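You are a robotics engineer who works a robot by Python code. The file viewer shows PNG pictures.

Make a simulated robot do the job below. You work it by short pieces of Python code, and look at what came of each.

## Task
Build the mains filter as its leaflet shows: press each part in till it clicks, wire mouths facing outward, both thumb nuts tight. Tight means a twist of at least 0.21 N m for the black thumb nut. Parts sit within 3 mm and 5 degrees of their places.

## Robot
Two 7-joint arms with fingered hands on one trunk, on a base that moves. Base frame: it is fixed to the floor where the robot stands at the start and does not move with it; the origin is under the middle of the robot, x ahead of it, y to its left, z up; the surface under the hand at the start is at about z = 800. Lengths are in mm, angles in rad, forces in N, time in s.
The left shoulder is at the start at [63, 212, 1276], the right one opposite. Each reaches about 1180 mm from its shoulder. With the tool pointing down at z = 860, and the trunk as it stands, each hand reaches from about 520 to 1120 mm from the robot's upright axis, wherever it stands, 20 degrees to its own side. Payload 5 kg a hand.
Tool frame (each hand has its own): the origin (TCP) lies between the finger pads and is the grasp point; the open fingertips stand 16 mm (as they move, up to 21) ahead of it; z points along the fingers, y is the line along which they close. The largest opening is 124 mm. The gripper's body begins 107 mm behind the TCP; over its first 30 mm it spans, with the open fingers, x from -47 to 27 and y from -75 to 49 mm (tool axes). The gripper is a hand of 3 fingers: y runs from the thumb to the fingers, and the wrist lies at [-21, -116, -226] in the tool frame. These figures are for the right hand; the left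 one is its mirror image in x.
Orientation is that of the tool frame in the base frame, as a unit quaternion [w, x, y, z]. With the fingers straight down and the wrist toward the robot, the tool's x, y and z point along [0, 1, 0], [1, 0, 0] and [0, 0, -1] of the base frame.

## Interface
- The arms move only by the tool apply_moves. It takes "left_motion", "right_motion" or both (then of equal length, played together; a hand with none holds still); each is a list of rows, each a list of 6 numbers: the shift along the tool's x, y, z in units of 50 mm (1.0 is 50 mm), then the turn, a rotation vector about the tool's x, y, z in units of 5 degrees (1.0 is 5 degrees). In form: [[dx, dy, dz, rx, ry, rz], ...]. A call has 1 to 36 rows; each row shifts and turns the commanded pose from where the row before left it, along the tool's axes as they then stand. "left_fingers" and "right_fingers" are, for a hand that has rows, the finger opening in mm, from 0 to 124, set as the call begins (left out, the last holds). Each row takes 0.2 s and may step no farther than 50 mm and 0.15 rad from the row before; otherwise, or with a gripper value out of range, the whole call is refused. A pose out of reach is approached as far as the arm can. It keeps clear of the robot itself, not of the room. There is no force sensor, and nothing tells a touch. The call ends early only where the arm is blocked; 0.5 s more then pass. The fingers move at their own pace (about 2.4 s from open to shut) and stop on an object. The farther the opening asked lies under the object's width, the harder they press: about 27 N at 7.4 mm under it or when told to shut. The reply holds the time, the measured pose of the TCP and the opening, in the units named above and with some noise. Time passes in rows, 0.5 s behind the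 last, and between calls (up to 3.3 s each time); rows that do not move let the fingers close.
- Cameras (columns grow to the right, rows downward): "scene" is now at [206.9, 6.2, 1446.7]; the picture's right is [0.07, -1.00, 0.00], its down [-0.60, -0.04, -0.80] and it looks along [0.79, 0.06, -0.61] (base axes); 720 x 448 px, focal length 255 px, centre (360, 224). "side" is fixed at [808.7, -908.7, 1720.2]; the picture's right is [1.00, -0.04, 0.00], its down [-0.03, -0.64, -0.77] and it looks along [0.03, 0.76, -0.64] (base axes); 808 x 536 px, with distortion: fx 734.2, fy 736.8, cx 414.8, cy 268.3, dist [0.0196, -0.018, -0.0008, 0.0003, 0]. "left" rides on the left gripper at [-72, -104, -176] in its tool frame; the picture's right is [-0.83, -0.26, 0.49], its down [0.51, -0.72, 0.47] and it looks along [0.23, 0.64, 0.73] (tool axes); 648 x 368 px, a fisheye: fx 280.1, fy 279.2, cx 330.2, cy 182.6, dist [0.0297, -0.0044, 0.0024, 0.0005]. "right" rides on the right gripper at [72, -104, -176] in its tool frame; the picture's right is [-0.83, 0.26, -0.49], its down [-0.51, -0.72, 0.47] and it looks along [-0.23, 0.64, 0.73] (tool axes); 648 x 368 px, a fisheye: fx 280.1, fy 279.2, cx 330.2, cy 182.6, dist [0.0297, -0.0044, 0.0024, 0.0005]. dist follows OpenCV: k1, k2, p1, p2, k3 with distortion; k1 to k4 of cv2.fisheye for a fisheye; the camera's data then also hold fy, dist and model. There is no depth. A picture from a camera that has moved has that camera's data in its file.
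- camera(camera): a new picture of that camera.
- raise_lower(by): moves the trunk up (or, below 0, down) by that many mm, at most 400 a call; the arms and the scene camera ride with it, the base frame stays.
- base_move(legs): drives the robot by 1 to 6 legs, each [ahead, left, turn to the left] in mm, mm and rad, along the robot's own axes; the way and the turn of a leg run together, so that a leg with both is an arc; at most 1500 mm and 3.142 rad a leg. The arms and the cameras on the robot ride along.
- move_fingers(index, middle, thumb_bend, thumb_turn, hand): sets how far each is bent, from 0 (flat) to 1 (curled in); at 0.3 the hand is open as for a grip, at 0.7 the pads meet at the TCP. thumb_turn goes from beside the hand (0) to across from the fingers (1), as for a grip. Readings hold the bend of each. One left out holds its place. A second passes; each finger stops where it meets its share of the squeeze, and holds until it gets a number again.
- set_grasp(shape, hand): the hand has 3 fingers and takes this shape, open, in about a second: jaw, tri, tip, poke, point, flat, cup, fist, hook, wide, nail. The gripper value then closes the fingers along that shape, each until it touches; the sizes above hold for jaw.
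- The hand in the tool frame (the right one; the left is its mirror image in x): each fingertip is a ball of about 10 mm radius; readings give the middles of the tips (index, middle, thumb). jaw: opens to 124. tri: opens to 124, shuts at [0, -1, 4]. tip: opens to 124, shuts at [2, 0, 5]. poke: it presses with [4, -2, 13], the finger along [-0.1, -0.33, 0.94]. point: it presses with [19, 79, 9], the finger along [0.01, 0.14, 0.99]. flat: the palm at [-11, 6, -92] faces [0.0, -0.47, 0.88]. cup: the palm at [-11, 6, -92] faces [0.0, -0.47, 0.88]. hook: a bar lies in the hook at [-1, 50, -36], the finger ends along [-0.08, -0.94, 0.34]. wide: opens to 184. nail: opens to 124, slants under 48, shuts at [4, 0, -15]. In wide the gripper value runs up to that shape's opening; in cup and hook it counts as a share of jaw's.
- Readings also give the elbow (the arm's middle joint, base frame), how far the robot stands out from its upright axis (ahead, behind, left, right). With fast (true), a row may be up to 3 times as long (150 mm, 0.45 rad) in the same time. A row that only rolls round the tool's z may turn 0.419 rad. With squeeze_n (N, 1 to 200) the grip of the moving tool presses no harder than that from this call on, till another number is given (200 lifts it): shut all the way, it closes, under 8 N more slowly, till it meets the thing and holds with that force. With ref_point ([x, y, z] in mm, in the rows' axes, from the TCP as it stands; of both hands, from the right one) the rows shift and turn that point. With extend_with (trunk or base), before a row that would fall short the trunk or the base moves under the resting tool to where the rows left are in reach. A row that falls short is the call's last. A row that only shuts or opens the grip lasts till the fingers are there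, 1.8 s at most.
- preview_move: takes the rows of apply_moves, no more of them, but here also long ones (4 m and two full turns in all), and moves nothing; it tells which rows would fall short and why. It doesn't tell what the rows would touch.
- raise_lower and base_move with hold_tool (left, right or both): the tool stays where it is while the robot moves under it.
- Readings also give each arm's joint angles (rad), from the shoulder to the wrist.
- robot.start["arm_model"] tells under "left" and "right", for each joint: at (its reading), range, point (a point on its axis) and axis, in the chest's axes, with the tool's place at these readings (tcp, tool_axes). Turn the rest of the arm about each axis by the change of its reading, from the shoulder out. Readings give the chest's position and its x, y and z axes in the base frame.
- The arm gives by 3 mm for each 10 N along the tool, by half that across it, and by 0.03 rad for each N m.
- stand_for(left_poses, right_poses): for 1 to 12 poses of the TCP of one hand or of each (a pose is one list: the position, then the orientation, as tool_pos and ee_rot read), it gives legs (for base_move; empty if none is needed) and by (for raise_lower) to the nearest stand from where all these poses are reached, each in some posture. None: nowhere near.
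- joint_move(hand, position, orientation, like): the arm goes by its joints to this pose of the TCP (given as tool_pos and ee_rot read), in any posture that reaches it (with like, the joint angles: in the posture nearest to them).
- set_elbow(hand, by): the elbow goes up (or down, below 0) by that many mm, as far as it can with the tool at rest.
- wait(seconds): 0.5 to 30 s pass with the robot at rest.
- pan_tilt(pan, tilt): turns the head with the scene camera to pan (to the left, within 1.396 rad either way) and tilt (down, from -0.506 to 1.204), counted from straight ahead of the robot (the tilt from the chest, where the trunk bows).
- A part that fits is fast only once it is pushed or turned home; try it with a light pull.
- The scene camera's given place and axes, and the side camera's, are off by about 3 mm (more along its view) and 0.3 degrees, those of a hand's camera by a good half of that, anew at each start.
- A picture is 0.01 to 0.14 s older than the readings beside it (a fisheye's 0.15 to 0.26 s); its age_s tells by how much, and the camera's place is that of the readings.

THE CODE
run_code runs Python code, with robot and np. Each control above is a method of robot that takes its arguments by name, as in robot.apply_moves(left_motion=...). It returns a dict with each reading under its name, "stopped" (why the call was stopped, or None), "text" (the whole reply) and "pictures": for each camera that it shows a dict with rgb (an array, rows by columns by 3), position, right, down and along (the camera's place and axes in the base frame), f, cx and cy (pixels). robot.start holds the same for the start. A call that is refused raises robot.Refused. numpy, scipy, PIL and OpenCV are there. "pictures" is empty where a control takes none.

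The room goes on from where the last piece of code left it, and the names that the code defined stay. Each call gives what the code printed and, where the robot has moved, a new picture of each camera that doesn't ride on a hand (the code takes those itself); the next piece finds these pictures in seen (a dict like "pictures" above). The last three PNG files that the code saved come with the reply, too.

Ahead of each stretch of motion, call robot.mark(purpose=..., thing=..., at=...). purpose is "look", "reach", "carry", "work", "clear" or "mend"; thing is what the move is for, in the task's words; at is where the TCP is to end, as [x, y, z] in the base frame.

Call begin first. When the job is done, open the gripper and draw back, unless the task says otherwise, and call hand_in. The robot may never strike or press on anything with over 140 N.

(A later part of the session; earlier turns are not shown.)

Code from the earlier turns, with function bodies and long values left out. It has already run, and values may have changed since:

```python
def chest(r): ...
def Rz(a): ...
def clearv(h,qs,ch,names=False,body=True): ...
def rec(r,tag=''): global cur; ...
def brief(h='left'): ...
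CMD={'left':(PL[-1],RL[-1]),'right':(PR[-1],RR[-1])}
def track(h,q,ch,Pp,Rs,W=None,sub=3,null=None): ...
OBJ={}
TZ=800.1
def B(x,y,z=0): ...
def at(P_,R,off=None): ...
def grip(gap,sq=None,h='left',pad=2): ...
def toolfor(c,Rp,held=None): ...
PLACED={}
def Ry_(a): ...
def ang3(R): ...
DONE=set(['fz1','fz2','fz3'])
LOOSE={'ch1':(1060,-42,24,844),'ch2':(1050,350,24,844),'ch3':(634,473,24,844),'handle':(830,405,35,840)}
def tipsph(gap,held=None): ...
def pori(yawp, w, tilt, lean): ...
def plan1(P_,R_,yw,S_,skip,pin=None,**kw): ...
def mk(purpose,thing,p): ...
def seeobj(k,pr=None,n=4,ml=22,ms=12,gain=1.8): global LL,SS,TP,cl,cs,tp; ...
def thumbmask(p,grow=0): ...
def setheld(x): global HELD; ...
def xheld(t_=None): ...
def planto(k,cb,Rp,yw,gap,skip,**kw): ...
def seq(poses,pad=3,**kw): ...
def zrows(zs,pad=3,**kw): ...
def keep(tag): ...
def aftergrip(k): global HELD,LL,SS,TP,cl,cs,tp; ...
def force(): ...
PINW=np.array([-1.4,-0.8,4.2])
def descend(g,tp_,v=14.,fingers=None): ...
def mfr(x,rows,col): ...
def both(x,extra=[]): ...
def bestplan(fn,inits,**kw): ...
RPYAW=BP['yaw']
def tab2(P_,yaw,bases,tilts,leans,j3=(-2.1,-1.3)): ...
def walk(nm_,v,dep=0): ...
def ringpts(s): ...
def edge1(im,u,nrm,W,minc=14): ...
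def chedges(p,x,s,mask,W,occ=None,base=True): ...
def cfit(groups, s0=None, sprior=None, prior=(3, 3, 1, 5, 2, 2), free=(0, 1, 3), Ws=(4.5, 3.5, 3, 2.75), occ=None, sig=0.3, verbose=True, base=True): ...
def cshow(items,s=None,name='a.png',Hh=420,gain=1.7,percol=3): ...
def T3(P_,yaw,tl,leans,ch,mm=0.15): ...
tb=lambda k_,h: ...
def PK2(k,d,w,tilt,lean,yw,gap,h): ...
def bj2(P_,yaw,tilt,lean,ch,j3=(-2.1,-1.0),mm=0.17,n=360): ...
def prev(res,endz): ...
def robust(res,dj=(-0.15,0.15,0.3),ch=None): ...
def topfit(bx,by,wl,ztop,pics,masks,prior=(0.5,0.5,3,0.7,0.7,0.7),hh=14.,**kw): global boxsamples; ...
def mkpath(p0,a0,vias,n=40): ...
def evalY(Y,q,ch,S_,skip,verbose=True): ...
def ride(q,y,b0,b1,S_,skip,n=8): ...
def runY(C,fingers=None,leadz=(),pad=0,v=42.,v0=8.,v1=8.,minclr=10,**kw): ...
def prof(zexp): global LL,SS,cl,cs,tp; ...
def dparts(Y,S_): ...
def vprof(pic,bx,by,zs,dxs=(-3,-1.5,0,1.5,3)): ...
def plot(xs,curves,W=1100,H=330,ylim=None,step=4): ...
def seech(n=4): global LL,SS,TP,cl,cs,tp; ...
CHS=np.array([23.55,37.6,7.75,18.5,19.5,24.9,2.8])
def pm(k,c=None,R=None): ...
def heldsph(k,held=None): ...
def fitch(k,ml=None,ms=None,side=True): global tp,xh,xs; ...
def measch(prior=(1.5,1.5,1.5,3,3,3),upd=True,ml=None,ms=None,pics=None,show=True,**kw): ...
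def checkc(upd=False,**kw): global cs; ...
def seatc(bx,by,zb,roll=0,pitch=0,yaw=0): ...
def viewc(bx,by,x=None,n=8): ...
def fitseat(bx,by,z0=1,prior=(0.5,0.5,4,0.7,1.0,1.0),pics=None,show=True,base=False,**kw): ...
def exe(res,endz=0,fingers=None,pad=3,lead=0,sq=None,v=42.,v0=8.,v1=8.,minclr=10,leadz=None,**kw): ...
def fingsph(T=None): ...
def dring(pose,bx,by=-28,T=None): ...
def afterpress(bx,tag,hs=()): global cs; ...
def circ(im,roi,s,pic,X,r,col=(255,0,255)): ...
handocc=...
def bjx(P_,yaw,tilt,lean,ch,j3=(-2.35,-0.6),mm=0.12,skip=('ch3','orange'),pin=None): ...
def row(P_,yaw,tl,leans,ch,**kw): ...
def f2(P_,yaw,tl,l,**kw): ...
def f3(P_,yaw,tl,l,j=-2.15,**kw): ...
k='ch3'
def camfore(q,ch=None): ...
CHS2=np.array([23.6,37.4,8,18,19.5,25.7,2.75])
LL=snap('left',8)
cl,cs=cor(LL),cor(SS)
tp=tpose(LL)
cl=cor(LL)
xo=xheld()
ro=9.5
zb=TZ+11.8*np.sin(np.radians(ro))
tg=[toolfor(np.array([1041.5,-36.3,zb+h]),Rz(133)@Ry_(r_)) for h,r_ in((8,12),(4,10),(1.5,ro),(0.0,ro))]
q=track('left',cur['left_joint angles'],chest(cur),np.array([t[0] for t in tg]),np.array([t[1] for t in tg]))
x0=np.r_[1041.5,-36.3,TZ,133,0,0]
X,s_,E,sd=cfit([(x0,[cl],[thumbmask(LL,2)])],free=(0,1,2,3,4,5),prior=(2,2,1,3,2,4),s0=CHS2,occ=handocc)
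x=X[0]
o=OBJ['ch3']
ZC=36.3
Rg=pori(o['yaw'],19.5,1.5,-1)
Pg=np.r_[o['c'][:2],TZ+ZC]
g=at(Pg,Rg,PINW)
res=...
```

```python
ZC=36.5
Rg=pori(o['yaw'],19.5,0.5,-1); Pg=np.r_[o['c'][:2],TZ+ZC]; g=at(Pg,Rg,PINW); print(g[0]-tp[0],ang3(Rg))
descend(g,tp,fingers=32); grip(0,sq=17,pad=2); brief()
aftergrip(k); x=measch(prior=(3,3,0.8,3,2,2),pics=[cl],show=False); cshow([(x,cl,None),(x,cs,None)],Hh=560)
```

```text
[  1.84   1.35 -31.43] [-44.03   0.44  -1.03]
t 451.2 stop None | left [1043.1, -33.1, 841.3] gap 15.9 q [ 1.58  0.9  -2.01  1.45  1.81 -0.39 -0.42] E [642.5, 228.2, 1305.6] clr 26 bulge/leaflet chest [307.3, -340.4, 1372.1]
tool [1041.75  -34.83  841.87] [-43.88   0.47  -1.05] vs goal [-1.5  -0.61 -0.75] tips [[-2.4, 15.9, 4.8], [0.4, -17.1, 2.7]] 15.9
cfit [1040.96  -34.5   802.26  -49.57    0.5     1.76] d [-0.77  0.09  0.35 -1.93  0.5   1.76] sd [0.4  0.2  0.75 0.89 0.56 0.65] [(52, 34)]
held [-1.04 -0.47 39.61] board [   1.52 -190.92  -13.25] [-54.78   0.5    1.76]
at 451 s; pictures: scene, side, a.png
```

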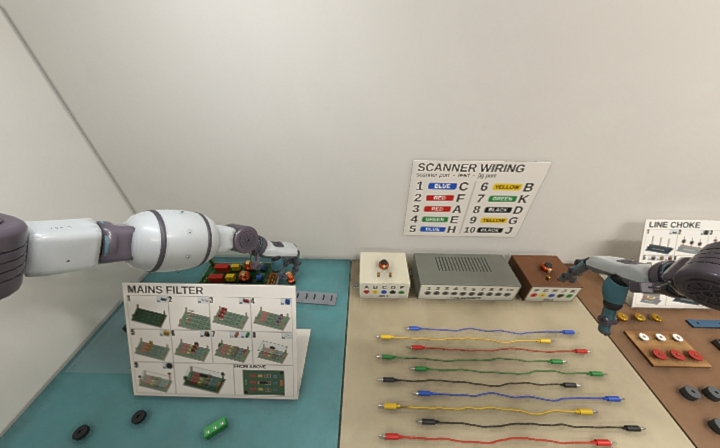

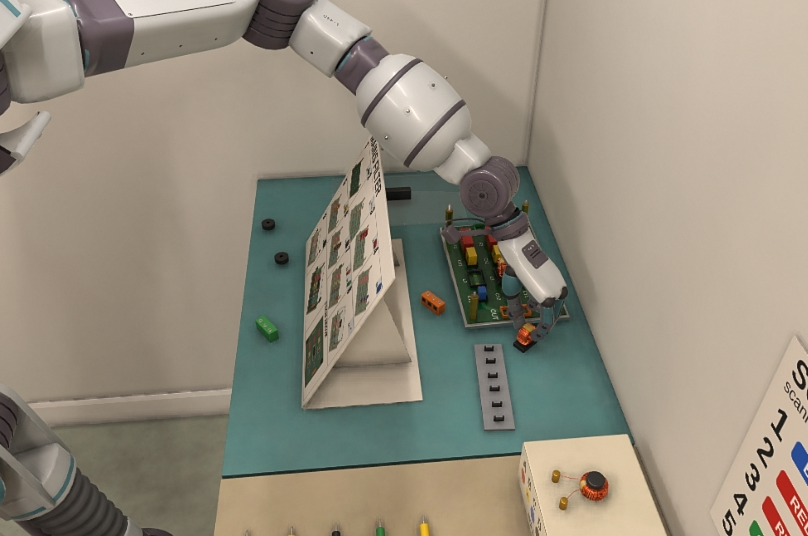

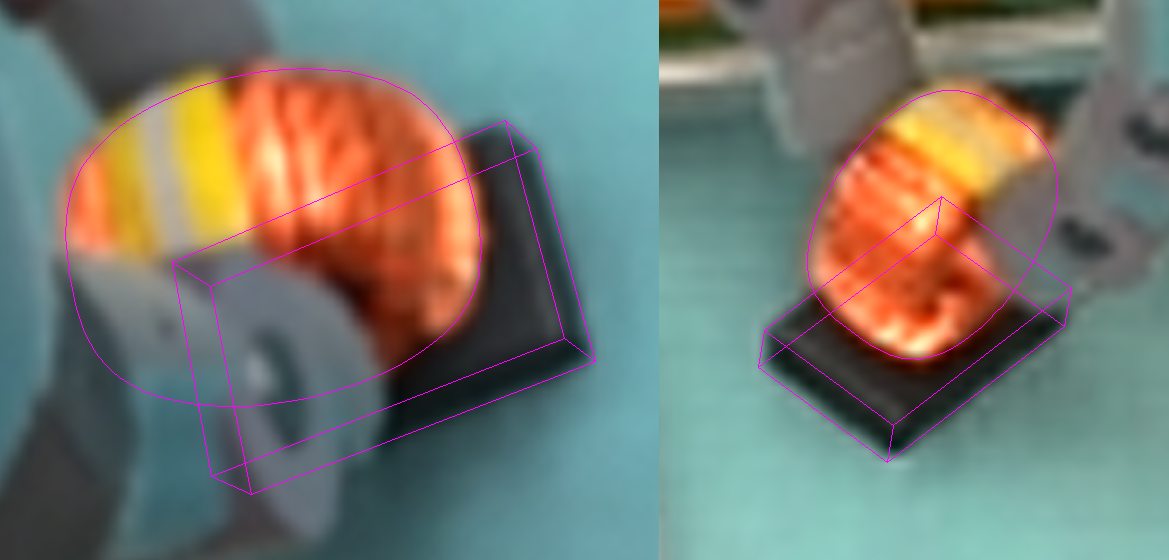

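```python
Rp=Rz(RPYAW-180)@Ry_(1.5)
inits=[np.r_[20,20,0,0,40,0,0,0,0,0,40,0,0,0],np.r_[30,20,-20,0,50,0,6,5,-20,0,50,0,8,5]]
res=bestplan(lambda **kw:planto(k,B(-52,-28,0),Rp,-170,16,('ch3',),up=(25,48),gens=45,ldes=22,**kw),inits)
robust(res); c,nm=clearv('left',res['qs'],chest(cur),True); print(nm[-1],res['qs'][-1]); print([camfore(q)[0][1] for q in res['qs'][::3]]); print(dring(toolfor(B(-52,-28,0),Rp),0))
```

```text
hand [972.37 122.1  855.11] [-169.11    0.26   -0.52]
cost 832 len 267 zmax 909 | clr min 17 end 18 low 20 | margin 0.20 J6max -0.39 | qend [ 1.51  0.73 -1.86  0.94  1.94 -1.71 -2.8 ]
hand [972.37 122.1  855.11] [-169.11    0.26   -0.52]
cost 832 len 265 zmax 910 | clr min 17 end 18 low 20 | margin 0.20 J6max -0.39 | qend [ 1.51  0.73 -1.87  0.94  1.94 -1.71 -2.8 ]
[[1045.  -35.  841.  -44.    1.   -1.]
 [1042.  -28.  876.  -47.    1.   -1.]
 [1032.   -5.  887.  -57.    2.   -1.]
 [1016.   25.  895.  -70.    5.   -1.]
 [ 997.   54.  900.  -82.    8.   -1.]
 [ 980.   79.  902.  -95.   10.   -1.]
 [ 970.  100.  906. -117.    9.   -1.]
 [ 969.  114.  910. -145.    5.   -0.]
 [ 972.  121.  908. -166.    1.   -1.]]
c [27. 44. 46. 48. 50. 52. 53. 55. 57. 60. 62. 64. 67. 69. 71. 72. 74. 75. 76. 77. 78. 80. 81. 82. 82. 74. 65. 56. 46. 38. 31. 25. 20. 18. 17. 18.]
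low [ -8.  17.  20.  23.  26.  29.  32.  35.  37.  24.  25.  27.  29.  28.  25.  23.  22.  22.  23.  23.  24.  24.  24.  24.  25.  25.  26.  27.  27.  28.  28.
  28.  28.  27.  26. -11.]
-0.15 [37. 54. 57. 58. 59. 61. 63. 64. 66. 68. 71. 73. 75. 78. 78. 80. 81. 83. 84. 85. 86. 88. 89. 89. 83. 75. 66. 56. 47. 38. 31. 25. 21. 18. 17. 18.]
0.15 [17. 35. 38. 39. 40. 42. 43. 47. 49. 51. 52. 55. 58. 60. 60. 62. 64. 65. 66. 68. 69. 70. 71. 72. 74. 73. 65. 55. 46. 37. 30. 24. 20. 17. 16. 17.]
0.3 [ 8. 26. 27. 30. 31. 33. 35. 36. 39. 40. 41. 44. 47. 50. 50. 51. 53. 54. 56. 57. 58. 59. 61. 62. 64. 65. 64. 55. 45. 37. 30. 24. 20. 17. 16. 17.]
wrist/Bwall [ 1.51  0.73 -1.87  0.94  1.94 -1.71 -2.8 ]
[np.float64(105.0), np.float64(106.0), np.float64(106.0), np.float64(104.0), np.float64(98.0), np.float64(93.0), np.float64(87.0), np.float64(83.0), np.float64(84.0), np.float64(92.0), np.float64(101.0), np.float64(104.0)]
[49. 15. 59.  8. 68. 10. 23. 78. 59. 68. 60.]
at 451 s; pictures: none, as the robot has not moved
```

```python
prev(res,13)
mk('carry','choke',res['p1'])
exe(res,endz=13); YAW=-169
x=checkc(); viewc(-52,-28,x)
```

```text
21 every row is in reach
left fingertips at the last pose, as now bent (base frame): [[955.0, 122.0, 863.0], [976.0, 113.0, 937.0], [987.0, 126.0, 866.0]]
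rows 21 minclr 17 wrist/Bwall margin 0.22 dq 0.22 pred [ 1.53  0.75 -1.87  0.96  1.94 -1.72 -2.79]
t 456.1 stop None | left [970.5, 122.7, 869.1] gap 15.3 q [ 1.52  0.75 -1.86  0.96  1.94 -1.72 -2.79] E [687.9, 173.3, 1281.1] clr 19 wrist/Bwall chest [306.7, -340.4, 1372.4]
dp [-0.15  1.43  0.18 -0.05  0.01  0.03] n 13 rms 0.43 max 1.76
tool [971.66 124.13 869.77] [-169.07    0.34   -0.48] err [-0.71  2.02  1.66] [0.04 0.09 0.04] tips [[-2.4, 15.9, 4.8], [-1.3, -16.9, 3.0]] gap 15.3
part in board [-52.47 -25.89  14.66] ang [ 0.04 -0.05  1.58]
cfit [ 972.07  125.91  830.1  -173.5    -0.75    1.85] d [-0.15  0.96 -0.06  1.26 -0.7   0.27] sd [0.4  0.5  0.4  1.28 1.18 0.84] [(52, 18), (29, 7)]
board [-52.53 -24.91  14.6 ] [ 1.3  -0.75  1.85]
at 456 s; pictures: scene, side, a.png, b.png
```

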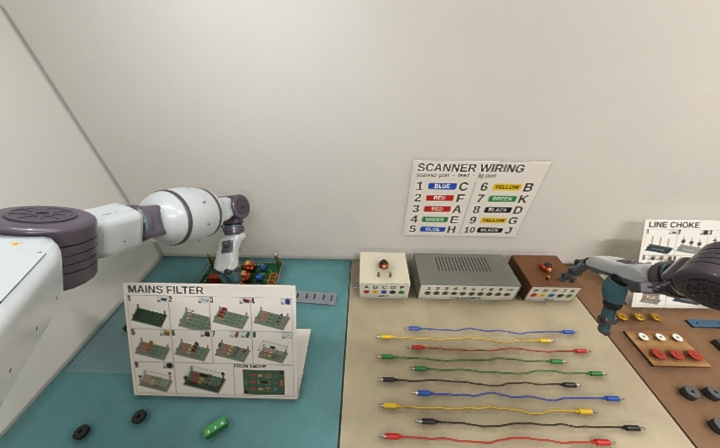

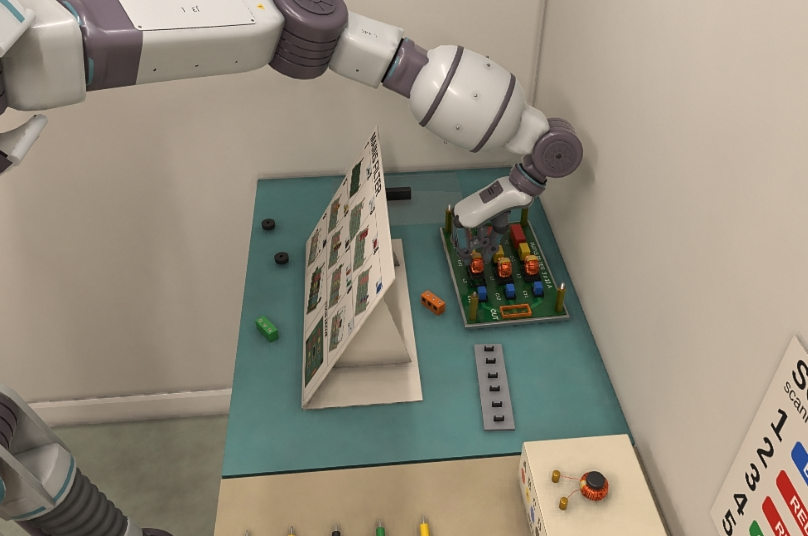

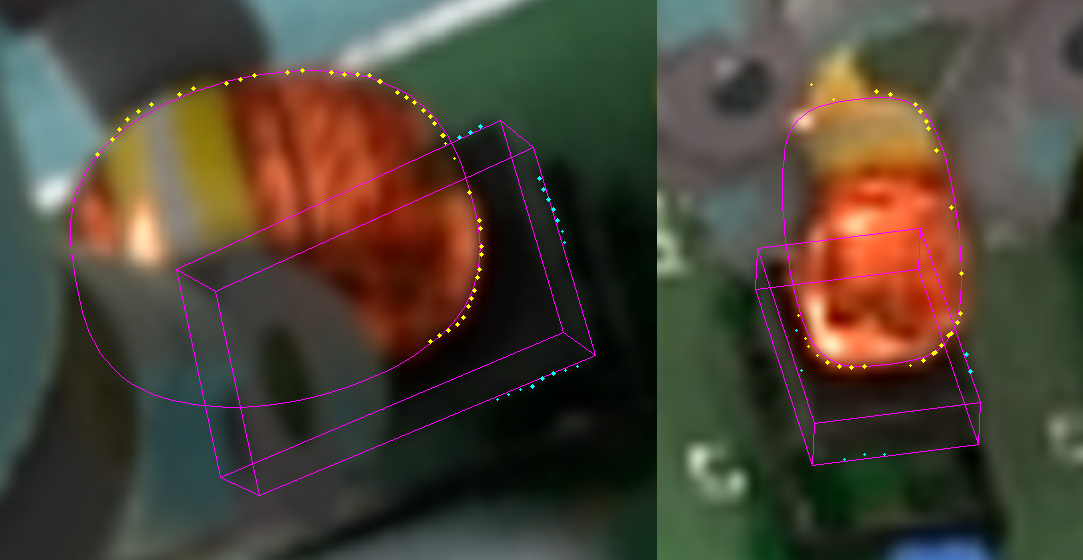

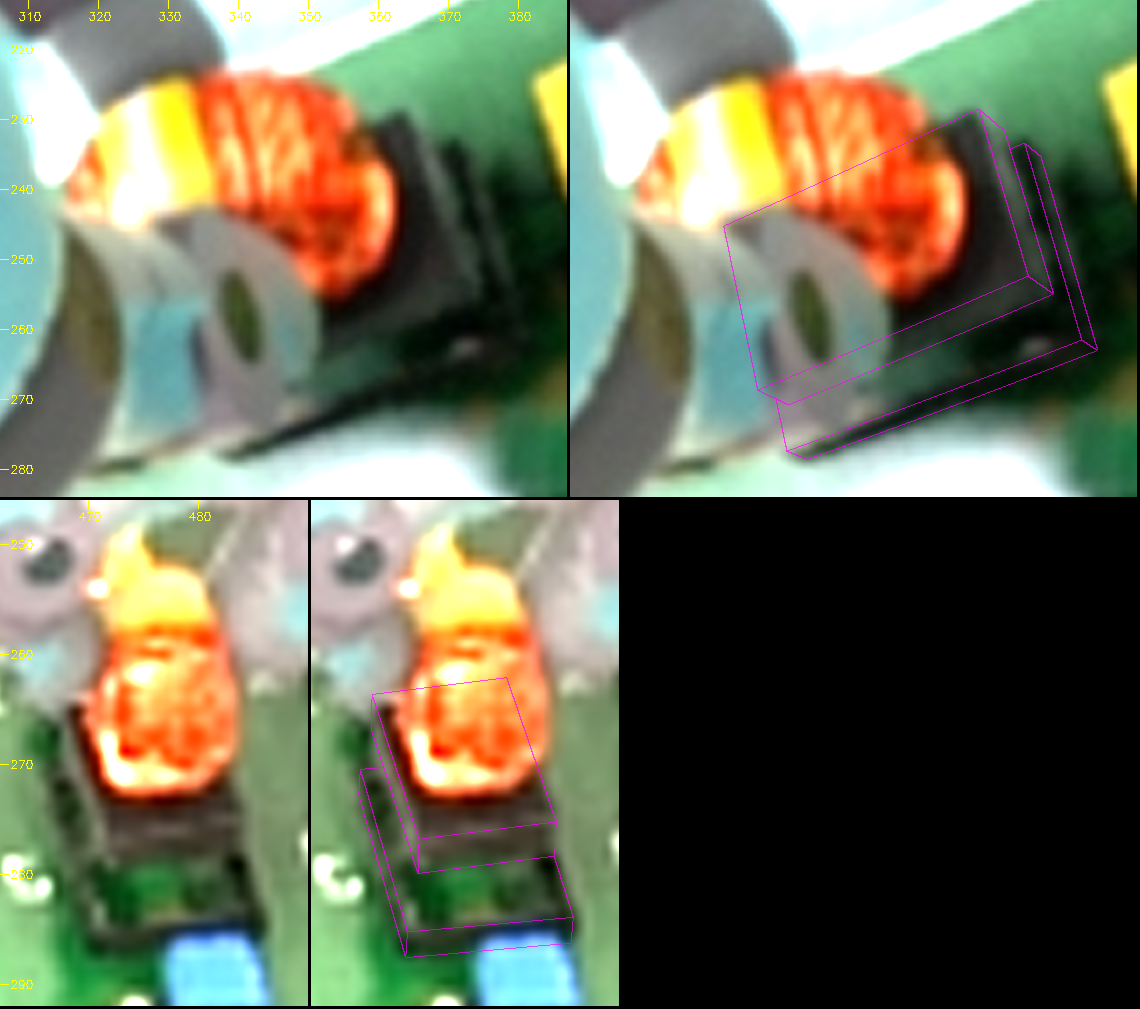

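```python
setheld(0.35*xheld()+0.65*x if abs(xheld()[3]-x[3])<20 else x); FREE=1.2
seq([seatc(-52,y_,z_,roll=ro,yaw=-180) for y_,z_,ro in ((-27,11.5,1.5),(-27.8,8.5,1.2),(-28,5.8,1),(-28,3.5,1))]); brief()
x=checkc(base=False,prior=(1,1,1,1,1.5,1.5)); print('force',force()); viewc(-52,-28,x)
```

```text
held [-1.67 -0.5  39.64] board [-52.51 -25.25  14.62] [ 0.86 -0.5   1.76]
t 457.6 stop None | left [971.1, 122.6, 856.7] gap 15.3 q [ 1.5   0.73 -1.86  0.93  1.94 -1.72 -2.82] E [691.5, 165.1, 1271.6] clr 17 wrist/Bwall chest [306.9, -340.4, 1372.4]
dp [-0.44  1.58 -1.49  0.06  0.02  0.12] n 11 rms 0.16 max 0.40
tool [972.34 121.97 857.85] [-170.06   -0.29   -0.95] err [-1.25  2.15  0.84] [-0.1   0.25  0.01] tips [[-2.4, 15.9, 4.8], [-1.3, -16.9, 3.0]] gap 15.3
part in board [-52.41 -27.84   2.68] ang [-0.14  0.01  1.17]
cfit [ 972.75  123.19  818.18 -175.14    0.19    1.64] d [ 0.29  0.17 -0.01 -0.21  0.17  0.48] sd [0.51 0.57 0.46 0.94 1.26 1.02] [(52, 0), (29, 0)]
board [-52.1  -27.69   2.68] [-0.35  0.19  1.64]
force -1.1898689669785654
at 458 s; pictures: scene, side, a.png, b.png
```

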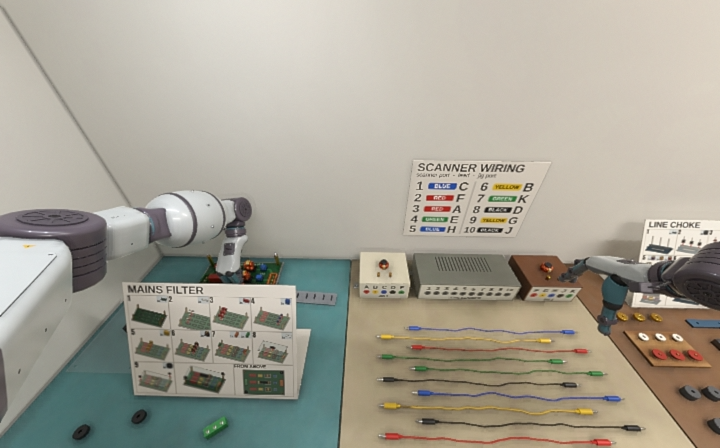

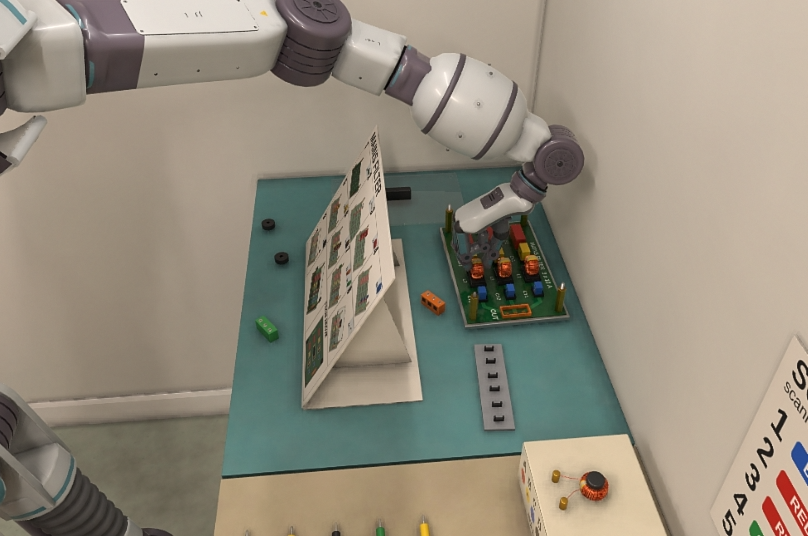

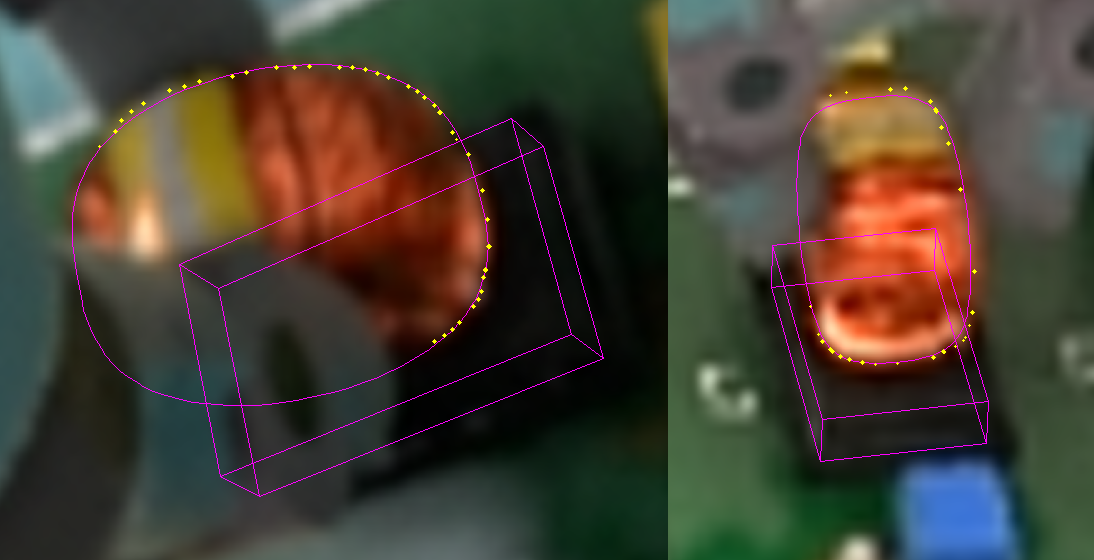

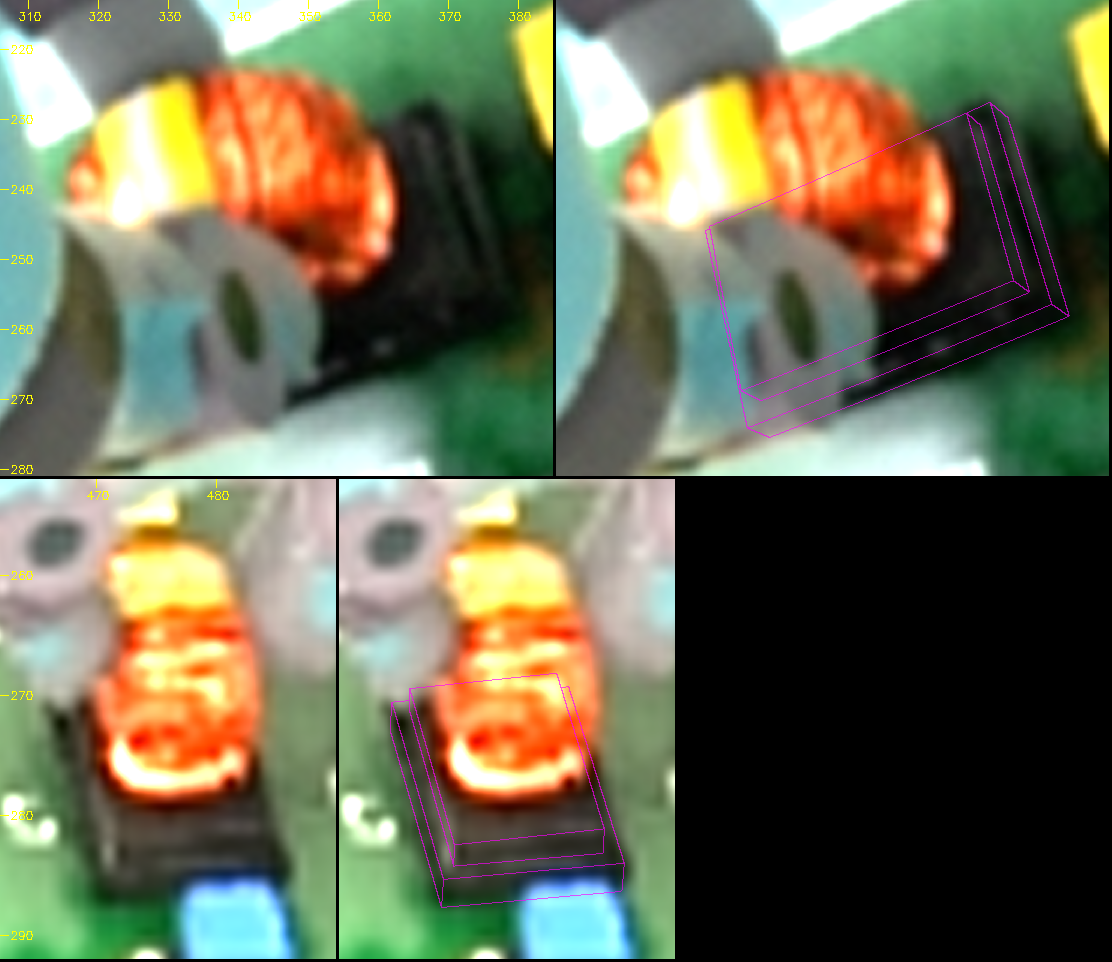

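```python
setheld(x); h0=keep('c3_mouth'); FREE=0.85
mk('work','choke',seatc(-52,-28,0,yaw=-180)[0])
seq([seatc(-52,-28,z_,roll=ro,yaw=-180) for z_,ro in ((0.7,0.9),(-1.8,0.5),(-4.5,0.4),(-7,0.4),(-8.5,0.4))]); brief()
x,h1=afterpress(-52,'c3_press',[h0])
```

```text
held [-1.79 -0.81 39.64] board [-52.1  -27.69   2.68] [-0.35  0.19  1.64]
t 459.3 stop None | left [972.5, 120.2, 853.3] gap 15.6 q [ 1.49  0.7  -1.86  0.87  1.94 -1.75 -2.83] E [703.9, 154.1, 1266.8] clr 10 wrist/Bwall chest [305.4, -342.0, 1373.2]
dp [-0.53 -0.56 -0.85  0.    0.02  0.02] n 11 rms 0.20 max 0.58
tool [973.62 121.71 853.52] [-169.6    -1.65   -0.34] err [-0.99  2.25  7.69] [0.01 0.12 0.33] tips [[-2.4, 15.9, 4.8], [-1.3, -16.9, 3.0]] gap 15.6
part in board [-51.84 -27.72  -1.64] ang [ 0.1  -0.3   0.24]
force 22.815922048316757
seat [-51.9  -27.86   0.27] [-0.25 -0.25 -0.24] sd [0.36 0.35 0.42] [50, 28]
at 459 s; pictures: scene, side, a.png, b.png
```

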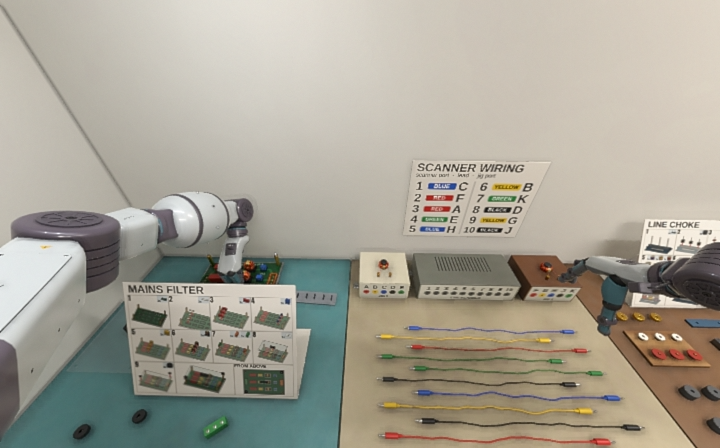

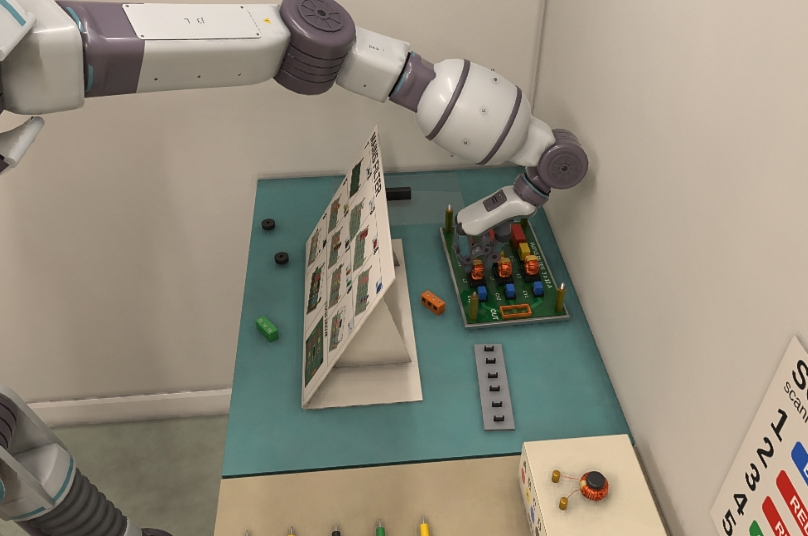

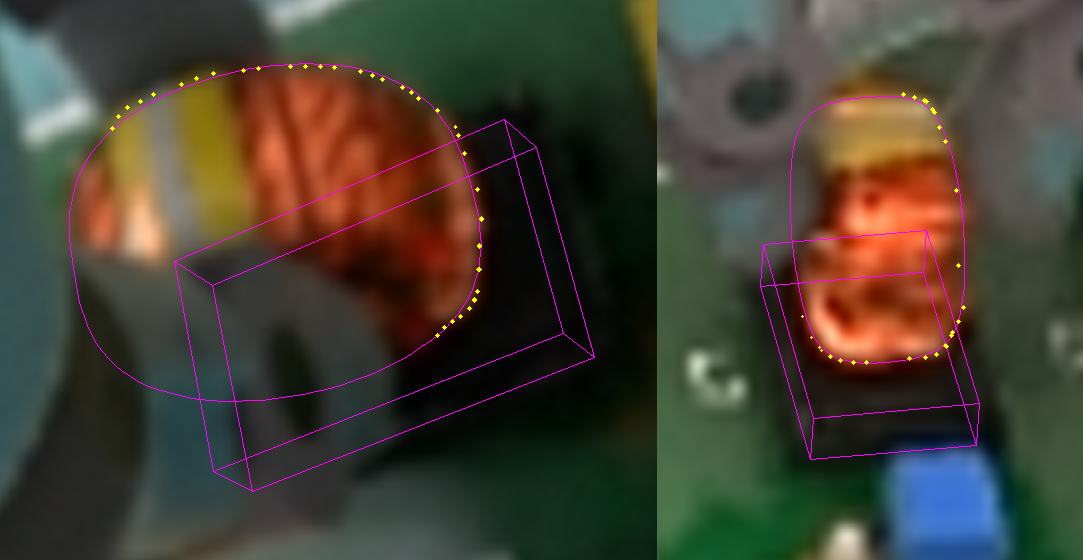

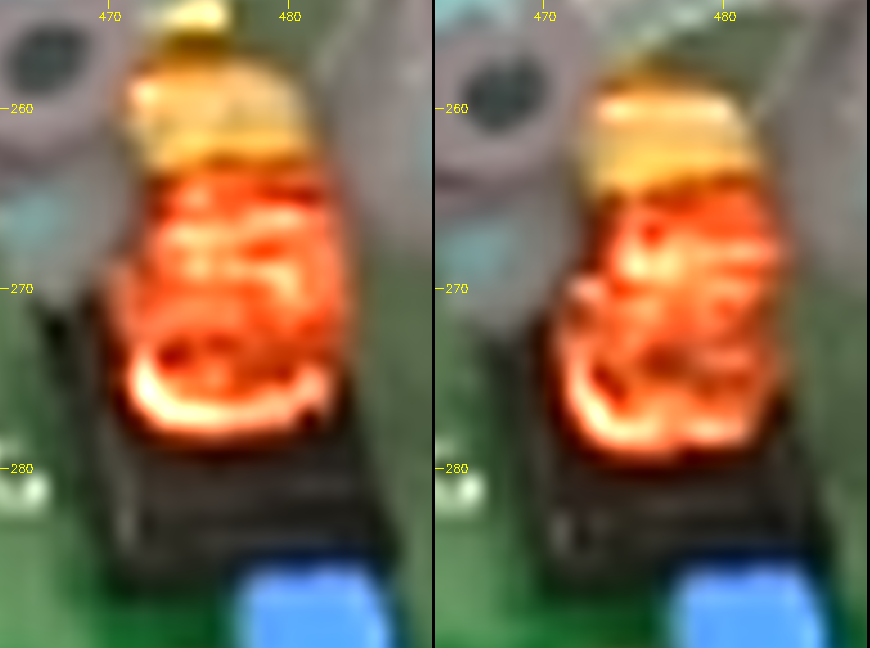

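```python
zrows([-0.8,3,7,9.4,10.2]); brief()
x,h2=afterpress(-52,'c3_pull',[h0,h1])
```

```text
t 461.1 stop None | left [971.8, 120.4, 855.1] gap 15.1 q [ 1.49  0.7  -1.85  0.89  1.94 -1.76 -2.82] E [698.3, 154.7, 1267.8] clr 10 wrist/Bwall chest [306.8, -339.7, 1372.9]
dp [-1.11 -0.31 -0.96 -0.02 -0.    0.05] n 12 rms 0.20 max 0.47
tool [973.85 122.06 855.8 ] [-169.65   -1.63   -0.43] err [-0.75  2.59 -0.23] [-0.04  0.13  0.23] tips [[-1.7, 16.1, 4.9], [-1.3, -16.9, 3.0]] gap 15.1
part in board [-51.56 -27.46   0.64] ang [ 0.05 -0.21  0.26]
force -3.585718281897547
seat [-51.98 -27.84   0.33] [-0.13 -0.26 -0.33] sd [0.35 0.35 0.39] [51, 29]
at 461 s; pictures: scene, side, a.png, b.png
```

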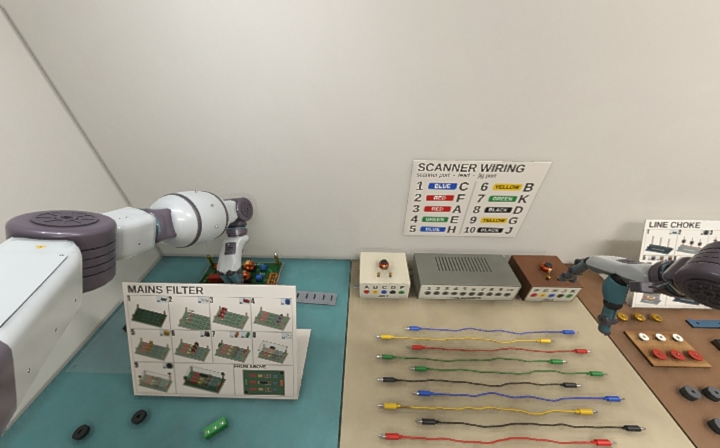

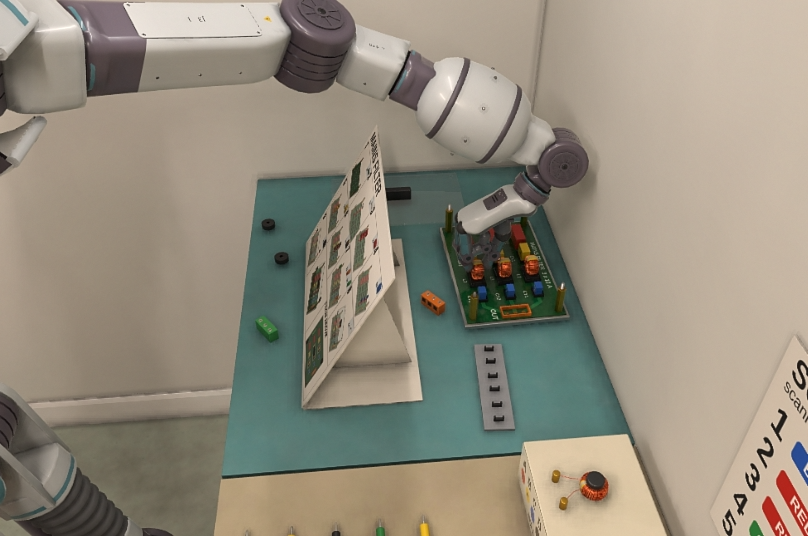

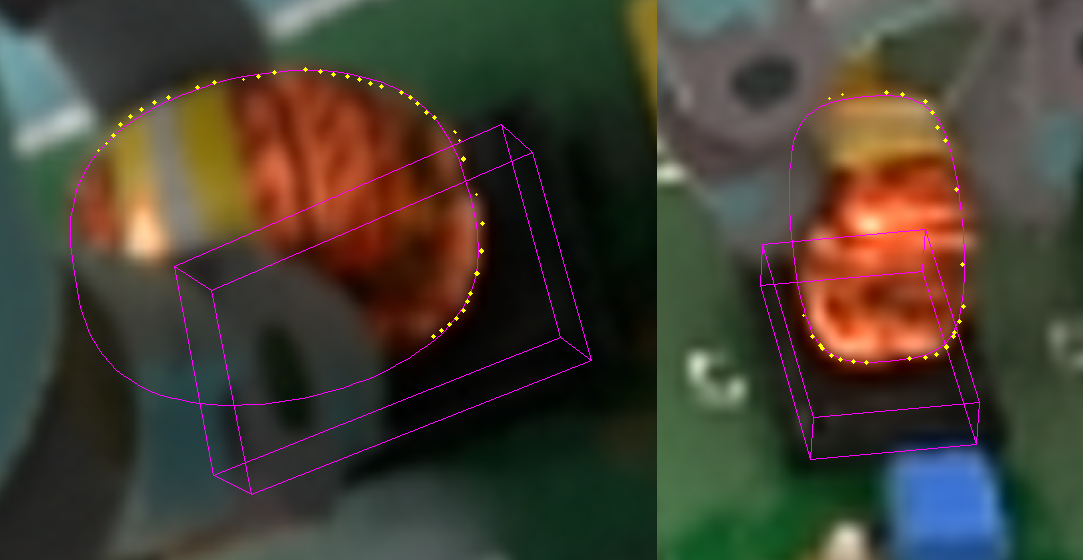

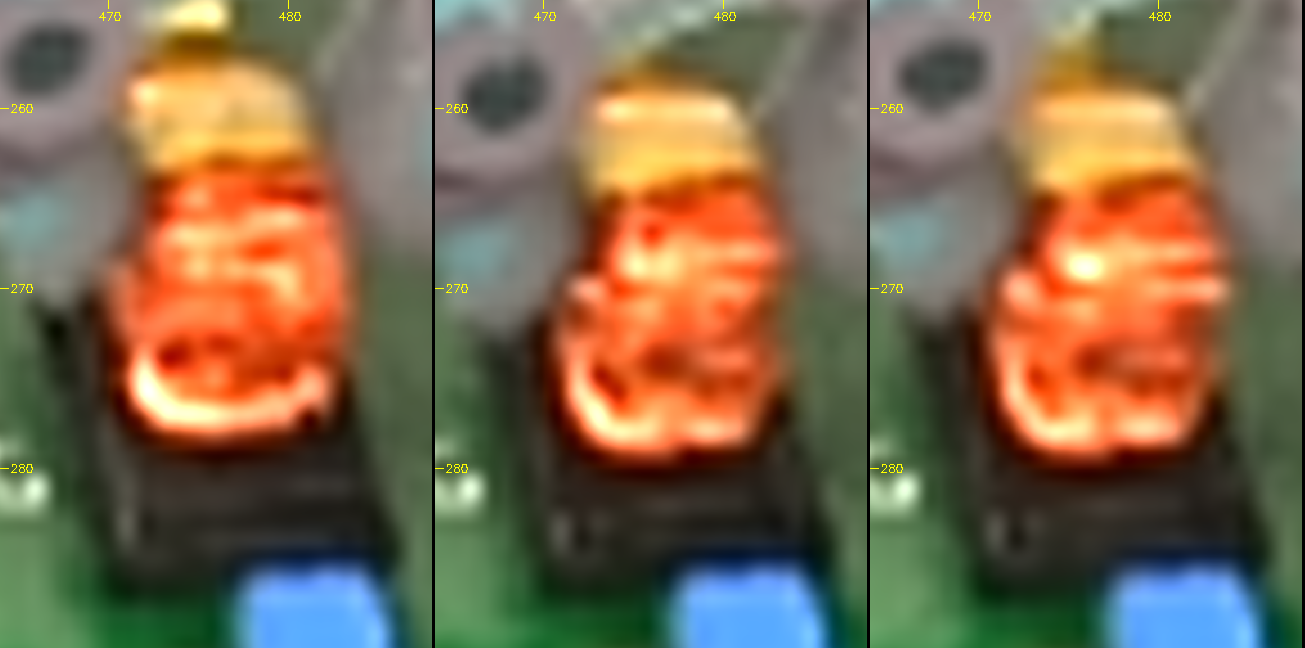

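```python
DONE.add('ch3'); PLACED['L3']=pm('ch3',B(-52,-28,0),Rz(RPYAW))
k='orange'; o=OBJ[k]; ch=chest(cur); print(o)
o['c'][2]=TZ+11; leans=(-10,-5,0,5,10,15)
print('pick',T3(np.r_[o['c'][:2],TZ+19],-136,-1,leans,ch)); print('OUT ',T3(B(0,-124,19),-81,-1,leans,ch))
Rg=pori(o['yaw']-180,17.7,-1.5,4); Pg=np.r_[o['c'][:2],TZ+18.8]; g=at(Pg,Rg,PINW); print(g[0],ang3(Rg))
res=bestplan(lambda **kw:plan1(Pg,Rg,-136,tipsph(27),('orange','L3'),pin=PINW,up=(28,35),gens=35,ldes=22,**kw),[np.r_[10,20,0,0,20,0,0,0,0,0,20,0,0,0]])
robust(res)
```

```text
{'c': array([888.78,  65.67, 812.67]), 'yaw': np.float64(40.05514135232666), 'tz': np.float64(800.119063907149), 'sz': array([18.02, 46.27, 20.41])}
pick   8  15  22  32  34  37
OUT   35  47  54  47  30  10
[889.44  63.96 824.81] [-135.94   -1.22    4.1 ]
cost 587 len 202 zmax 889 | clr min 8 end 10 low 17 | margin 0.18 J6max -1.45 | qend [ 1.43  0.9  -1.82  1.24  2.11 -1.45 -2.16]
[[ 975.  119.  856. -170.   -2.   -1.]
 [ 963.  115.  889. -167.   -1.   -0.]
 [ 926.  100.  885. -159.    0.    0.]
 [ 891.   84.  877. -150.    1.    1.]
 [ 879.   75.  870. -145.    1.    2.]
 [ 884.   71.  867. -143.   -0.    3.]
 [ 891.   69.  867. -141.   -1.    3.]
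 [ 892.   66.  869. -138.   -1.    4.]
 [ 890.   64.  865. -136.   -1.    4.]]
c [ 8.  8.  9. 14. 21. 30. 40. 51. 63. 64. 59. 54. 50. 46. 43. 41. 39. 39. 38. 39. 39. 40. 40. 40. 41. 41. 41. 41. 41. 40. 40. 39. 37. 36. 33. 10.]
low [ 1. 14. 17. 20. 25. 31. 39. 46. 46. 45. 42. 55. 52. 50. 49. 47. 46. 45. 44. 44. 43. 43. 43. 44. 44. 44. 45. 45. 45. 45. 45. 44. 42. 40. 37.  2.]
-0.15 [ 9.  8. 10. 14. 21. 30. 41. 52. 64. 75. 69. 64. 59. 55. 52. 50. 48. 47. 47. 47. 48. 48. 49. 50. 51. 51. 51. 51. 51. 51. 50. 49. 47. 45. 43. 22.]
0.15 [ 8.  8.  9. 14. 20. 29. 40. 51. 57. 52. 47. 42. 38. 37. 35. 33. 31. 31. 30. 30. 29. 30. 30. 30. 29. 29. 29. 29. 29. 29. 28. 27. 25. 26. 23. -0.]
0.3 [  8.   7.   9.  13.  20.  29.  39.  51.  48.  42.  36.  32.  28.  25.  22.  22.  21.  20.  19.  17.  17.  17.  17.  18.  18.  19.  19.  19.  19.  18.  18.
  16.  15.  13.  11. -12.]
at 461 s; pictures: none, as the robot has not moved
```

```python
Rg=pori(o['yaw']-180,17.7,-1.5,9); g=at(Pg,Rg,PINW); print(g[0],ang3(Rg))
res=bestplan(lambda **kw:plan1(Pg,Rg,-136,tipsph(26),('orange','L3'),pin=PINW,up=(22,35),gens=40,ldes=20,cdes=20,**kw),[np.r_[10,20,0,0,20,0,0,0,0,0,20,0,0,0]])
mk('clear','choke',CMD['left'][0]+[0,0,30]); mk('reach','orange terminal block',g[0])
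exe(res,endz=28,fingers=26,leadz=([-0.5,0,-1],[-1,0,0]),minclr=7); YAW=-136
seeobj(k)
```

```text
[889.66  63.68 824.64] [-135.98   -0.87    9.08]
cost 424 len 172 zmax 884 | clr min 8 end 16 low 12 | margin 0.18 J6max -1.50 | qend [ 1.44  0.86 -1.84  1.21  2.09 -1.5  -2.11]
[[ 975.  119.  856. -170.   -2.   -1.]
 [ 966.  114.  883. -167.   -1.    0.]
 [ 937.   97.  881. -160.   -1.    2.]
 [ 909.   79.  875. -152.    0.    5.]
 [ 897.   70.  871. -149.    0.    6.]
 [ 896.   68.  869. -147.   -0.    6.]
 [ 897.   68.  870. -145.   -0.    6.]
 [ 894.   66.  870. -140.   -1.    8.]
 [ 890.   64.  865. -137.   -1.    9.]]
c [ 8.  8.  9. 12. 17. 23. 31. 39. 47. 55. 63. 60. 57. 54. 52. 51. 50. 49. 48. 48. 48. 48. 48. 48. 48. 48. 48. 47. 46. 45. 44. 43. 41. 39. 37. 16.]
low [ 2.  9. 12. 15. 19. 25. 31. 38. 37. 37. 38. 37. 36. 44. 46. 47. 47. 46. 46. 46. 46. 46. 46. 46. 46. 47. 47. 47. 46. 46. 45. 44. 42. 39. 36.  1.]
rows 8 minclr 8 wrist/Bwall margin 0.19 dq 0.18 pred [ 1.48  0.89 -1.83  1.26  2.09 -1.53 -2.08]
t 463.8 stop None | left [888.6, 63.6, 852.4] gap 26.4 q [ 1.49  0.89 -1.85  1.26  2.1  -1.51 -2.08] E [641.2, 224.8, 1281.5] clr 33 bulge/leaflet chest [306.3, -340.2, 1372.7]
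tool [887.51  66.43 854.61] [-135.88   -0.76    9.14] err [-2.16  2.74  1.97] tips [[-1.7, 23.7, 5.1], [-0.4, -24.4, 2.6]] gap 26.4
at 464 s; pictures: scene, side, a.png, b.png
```

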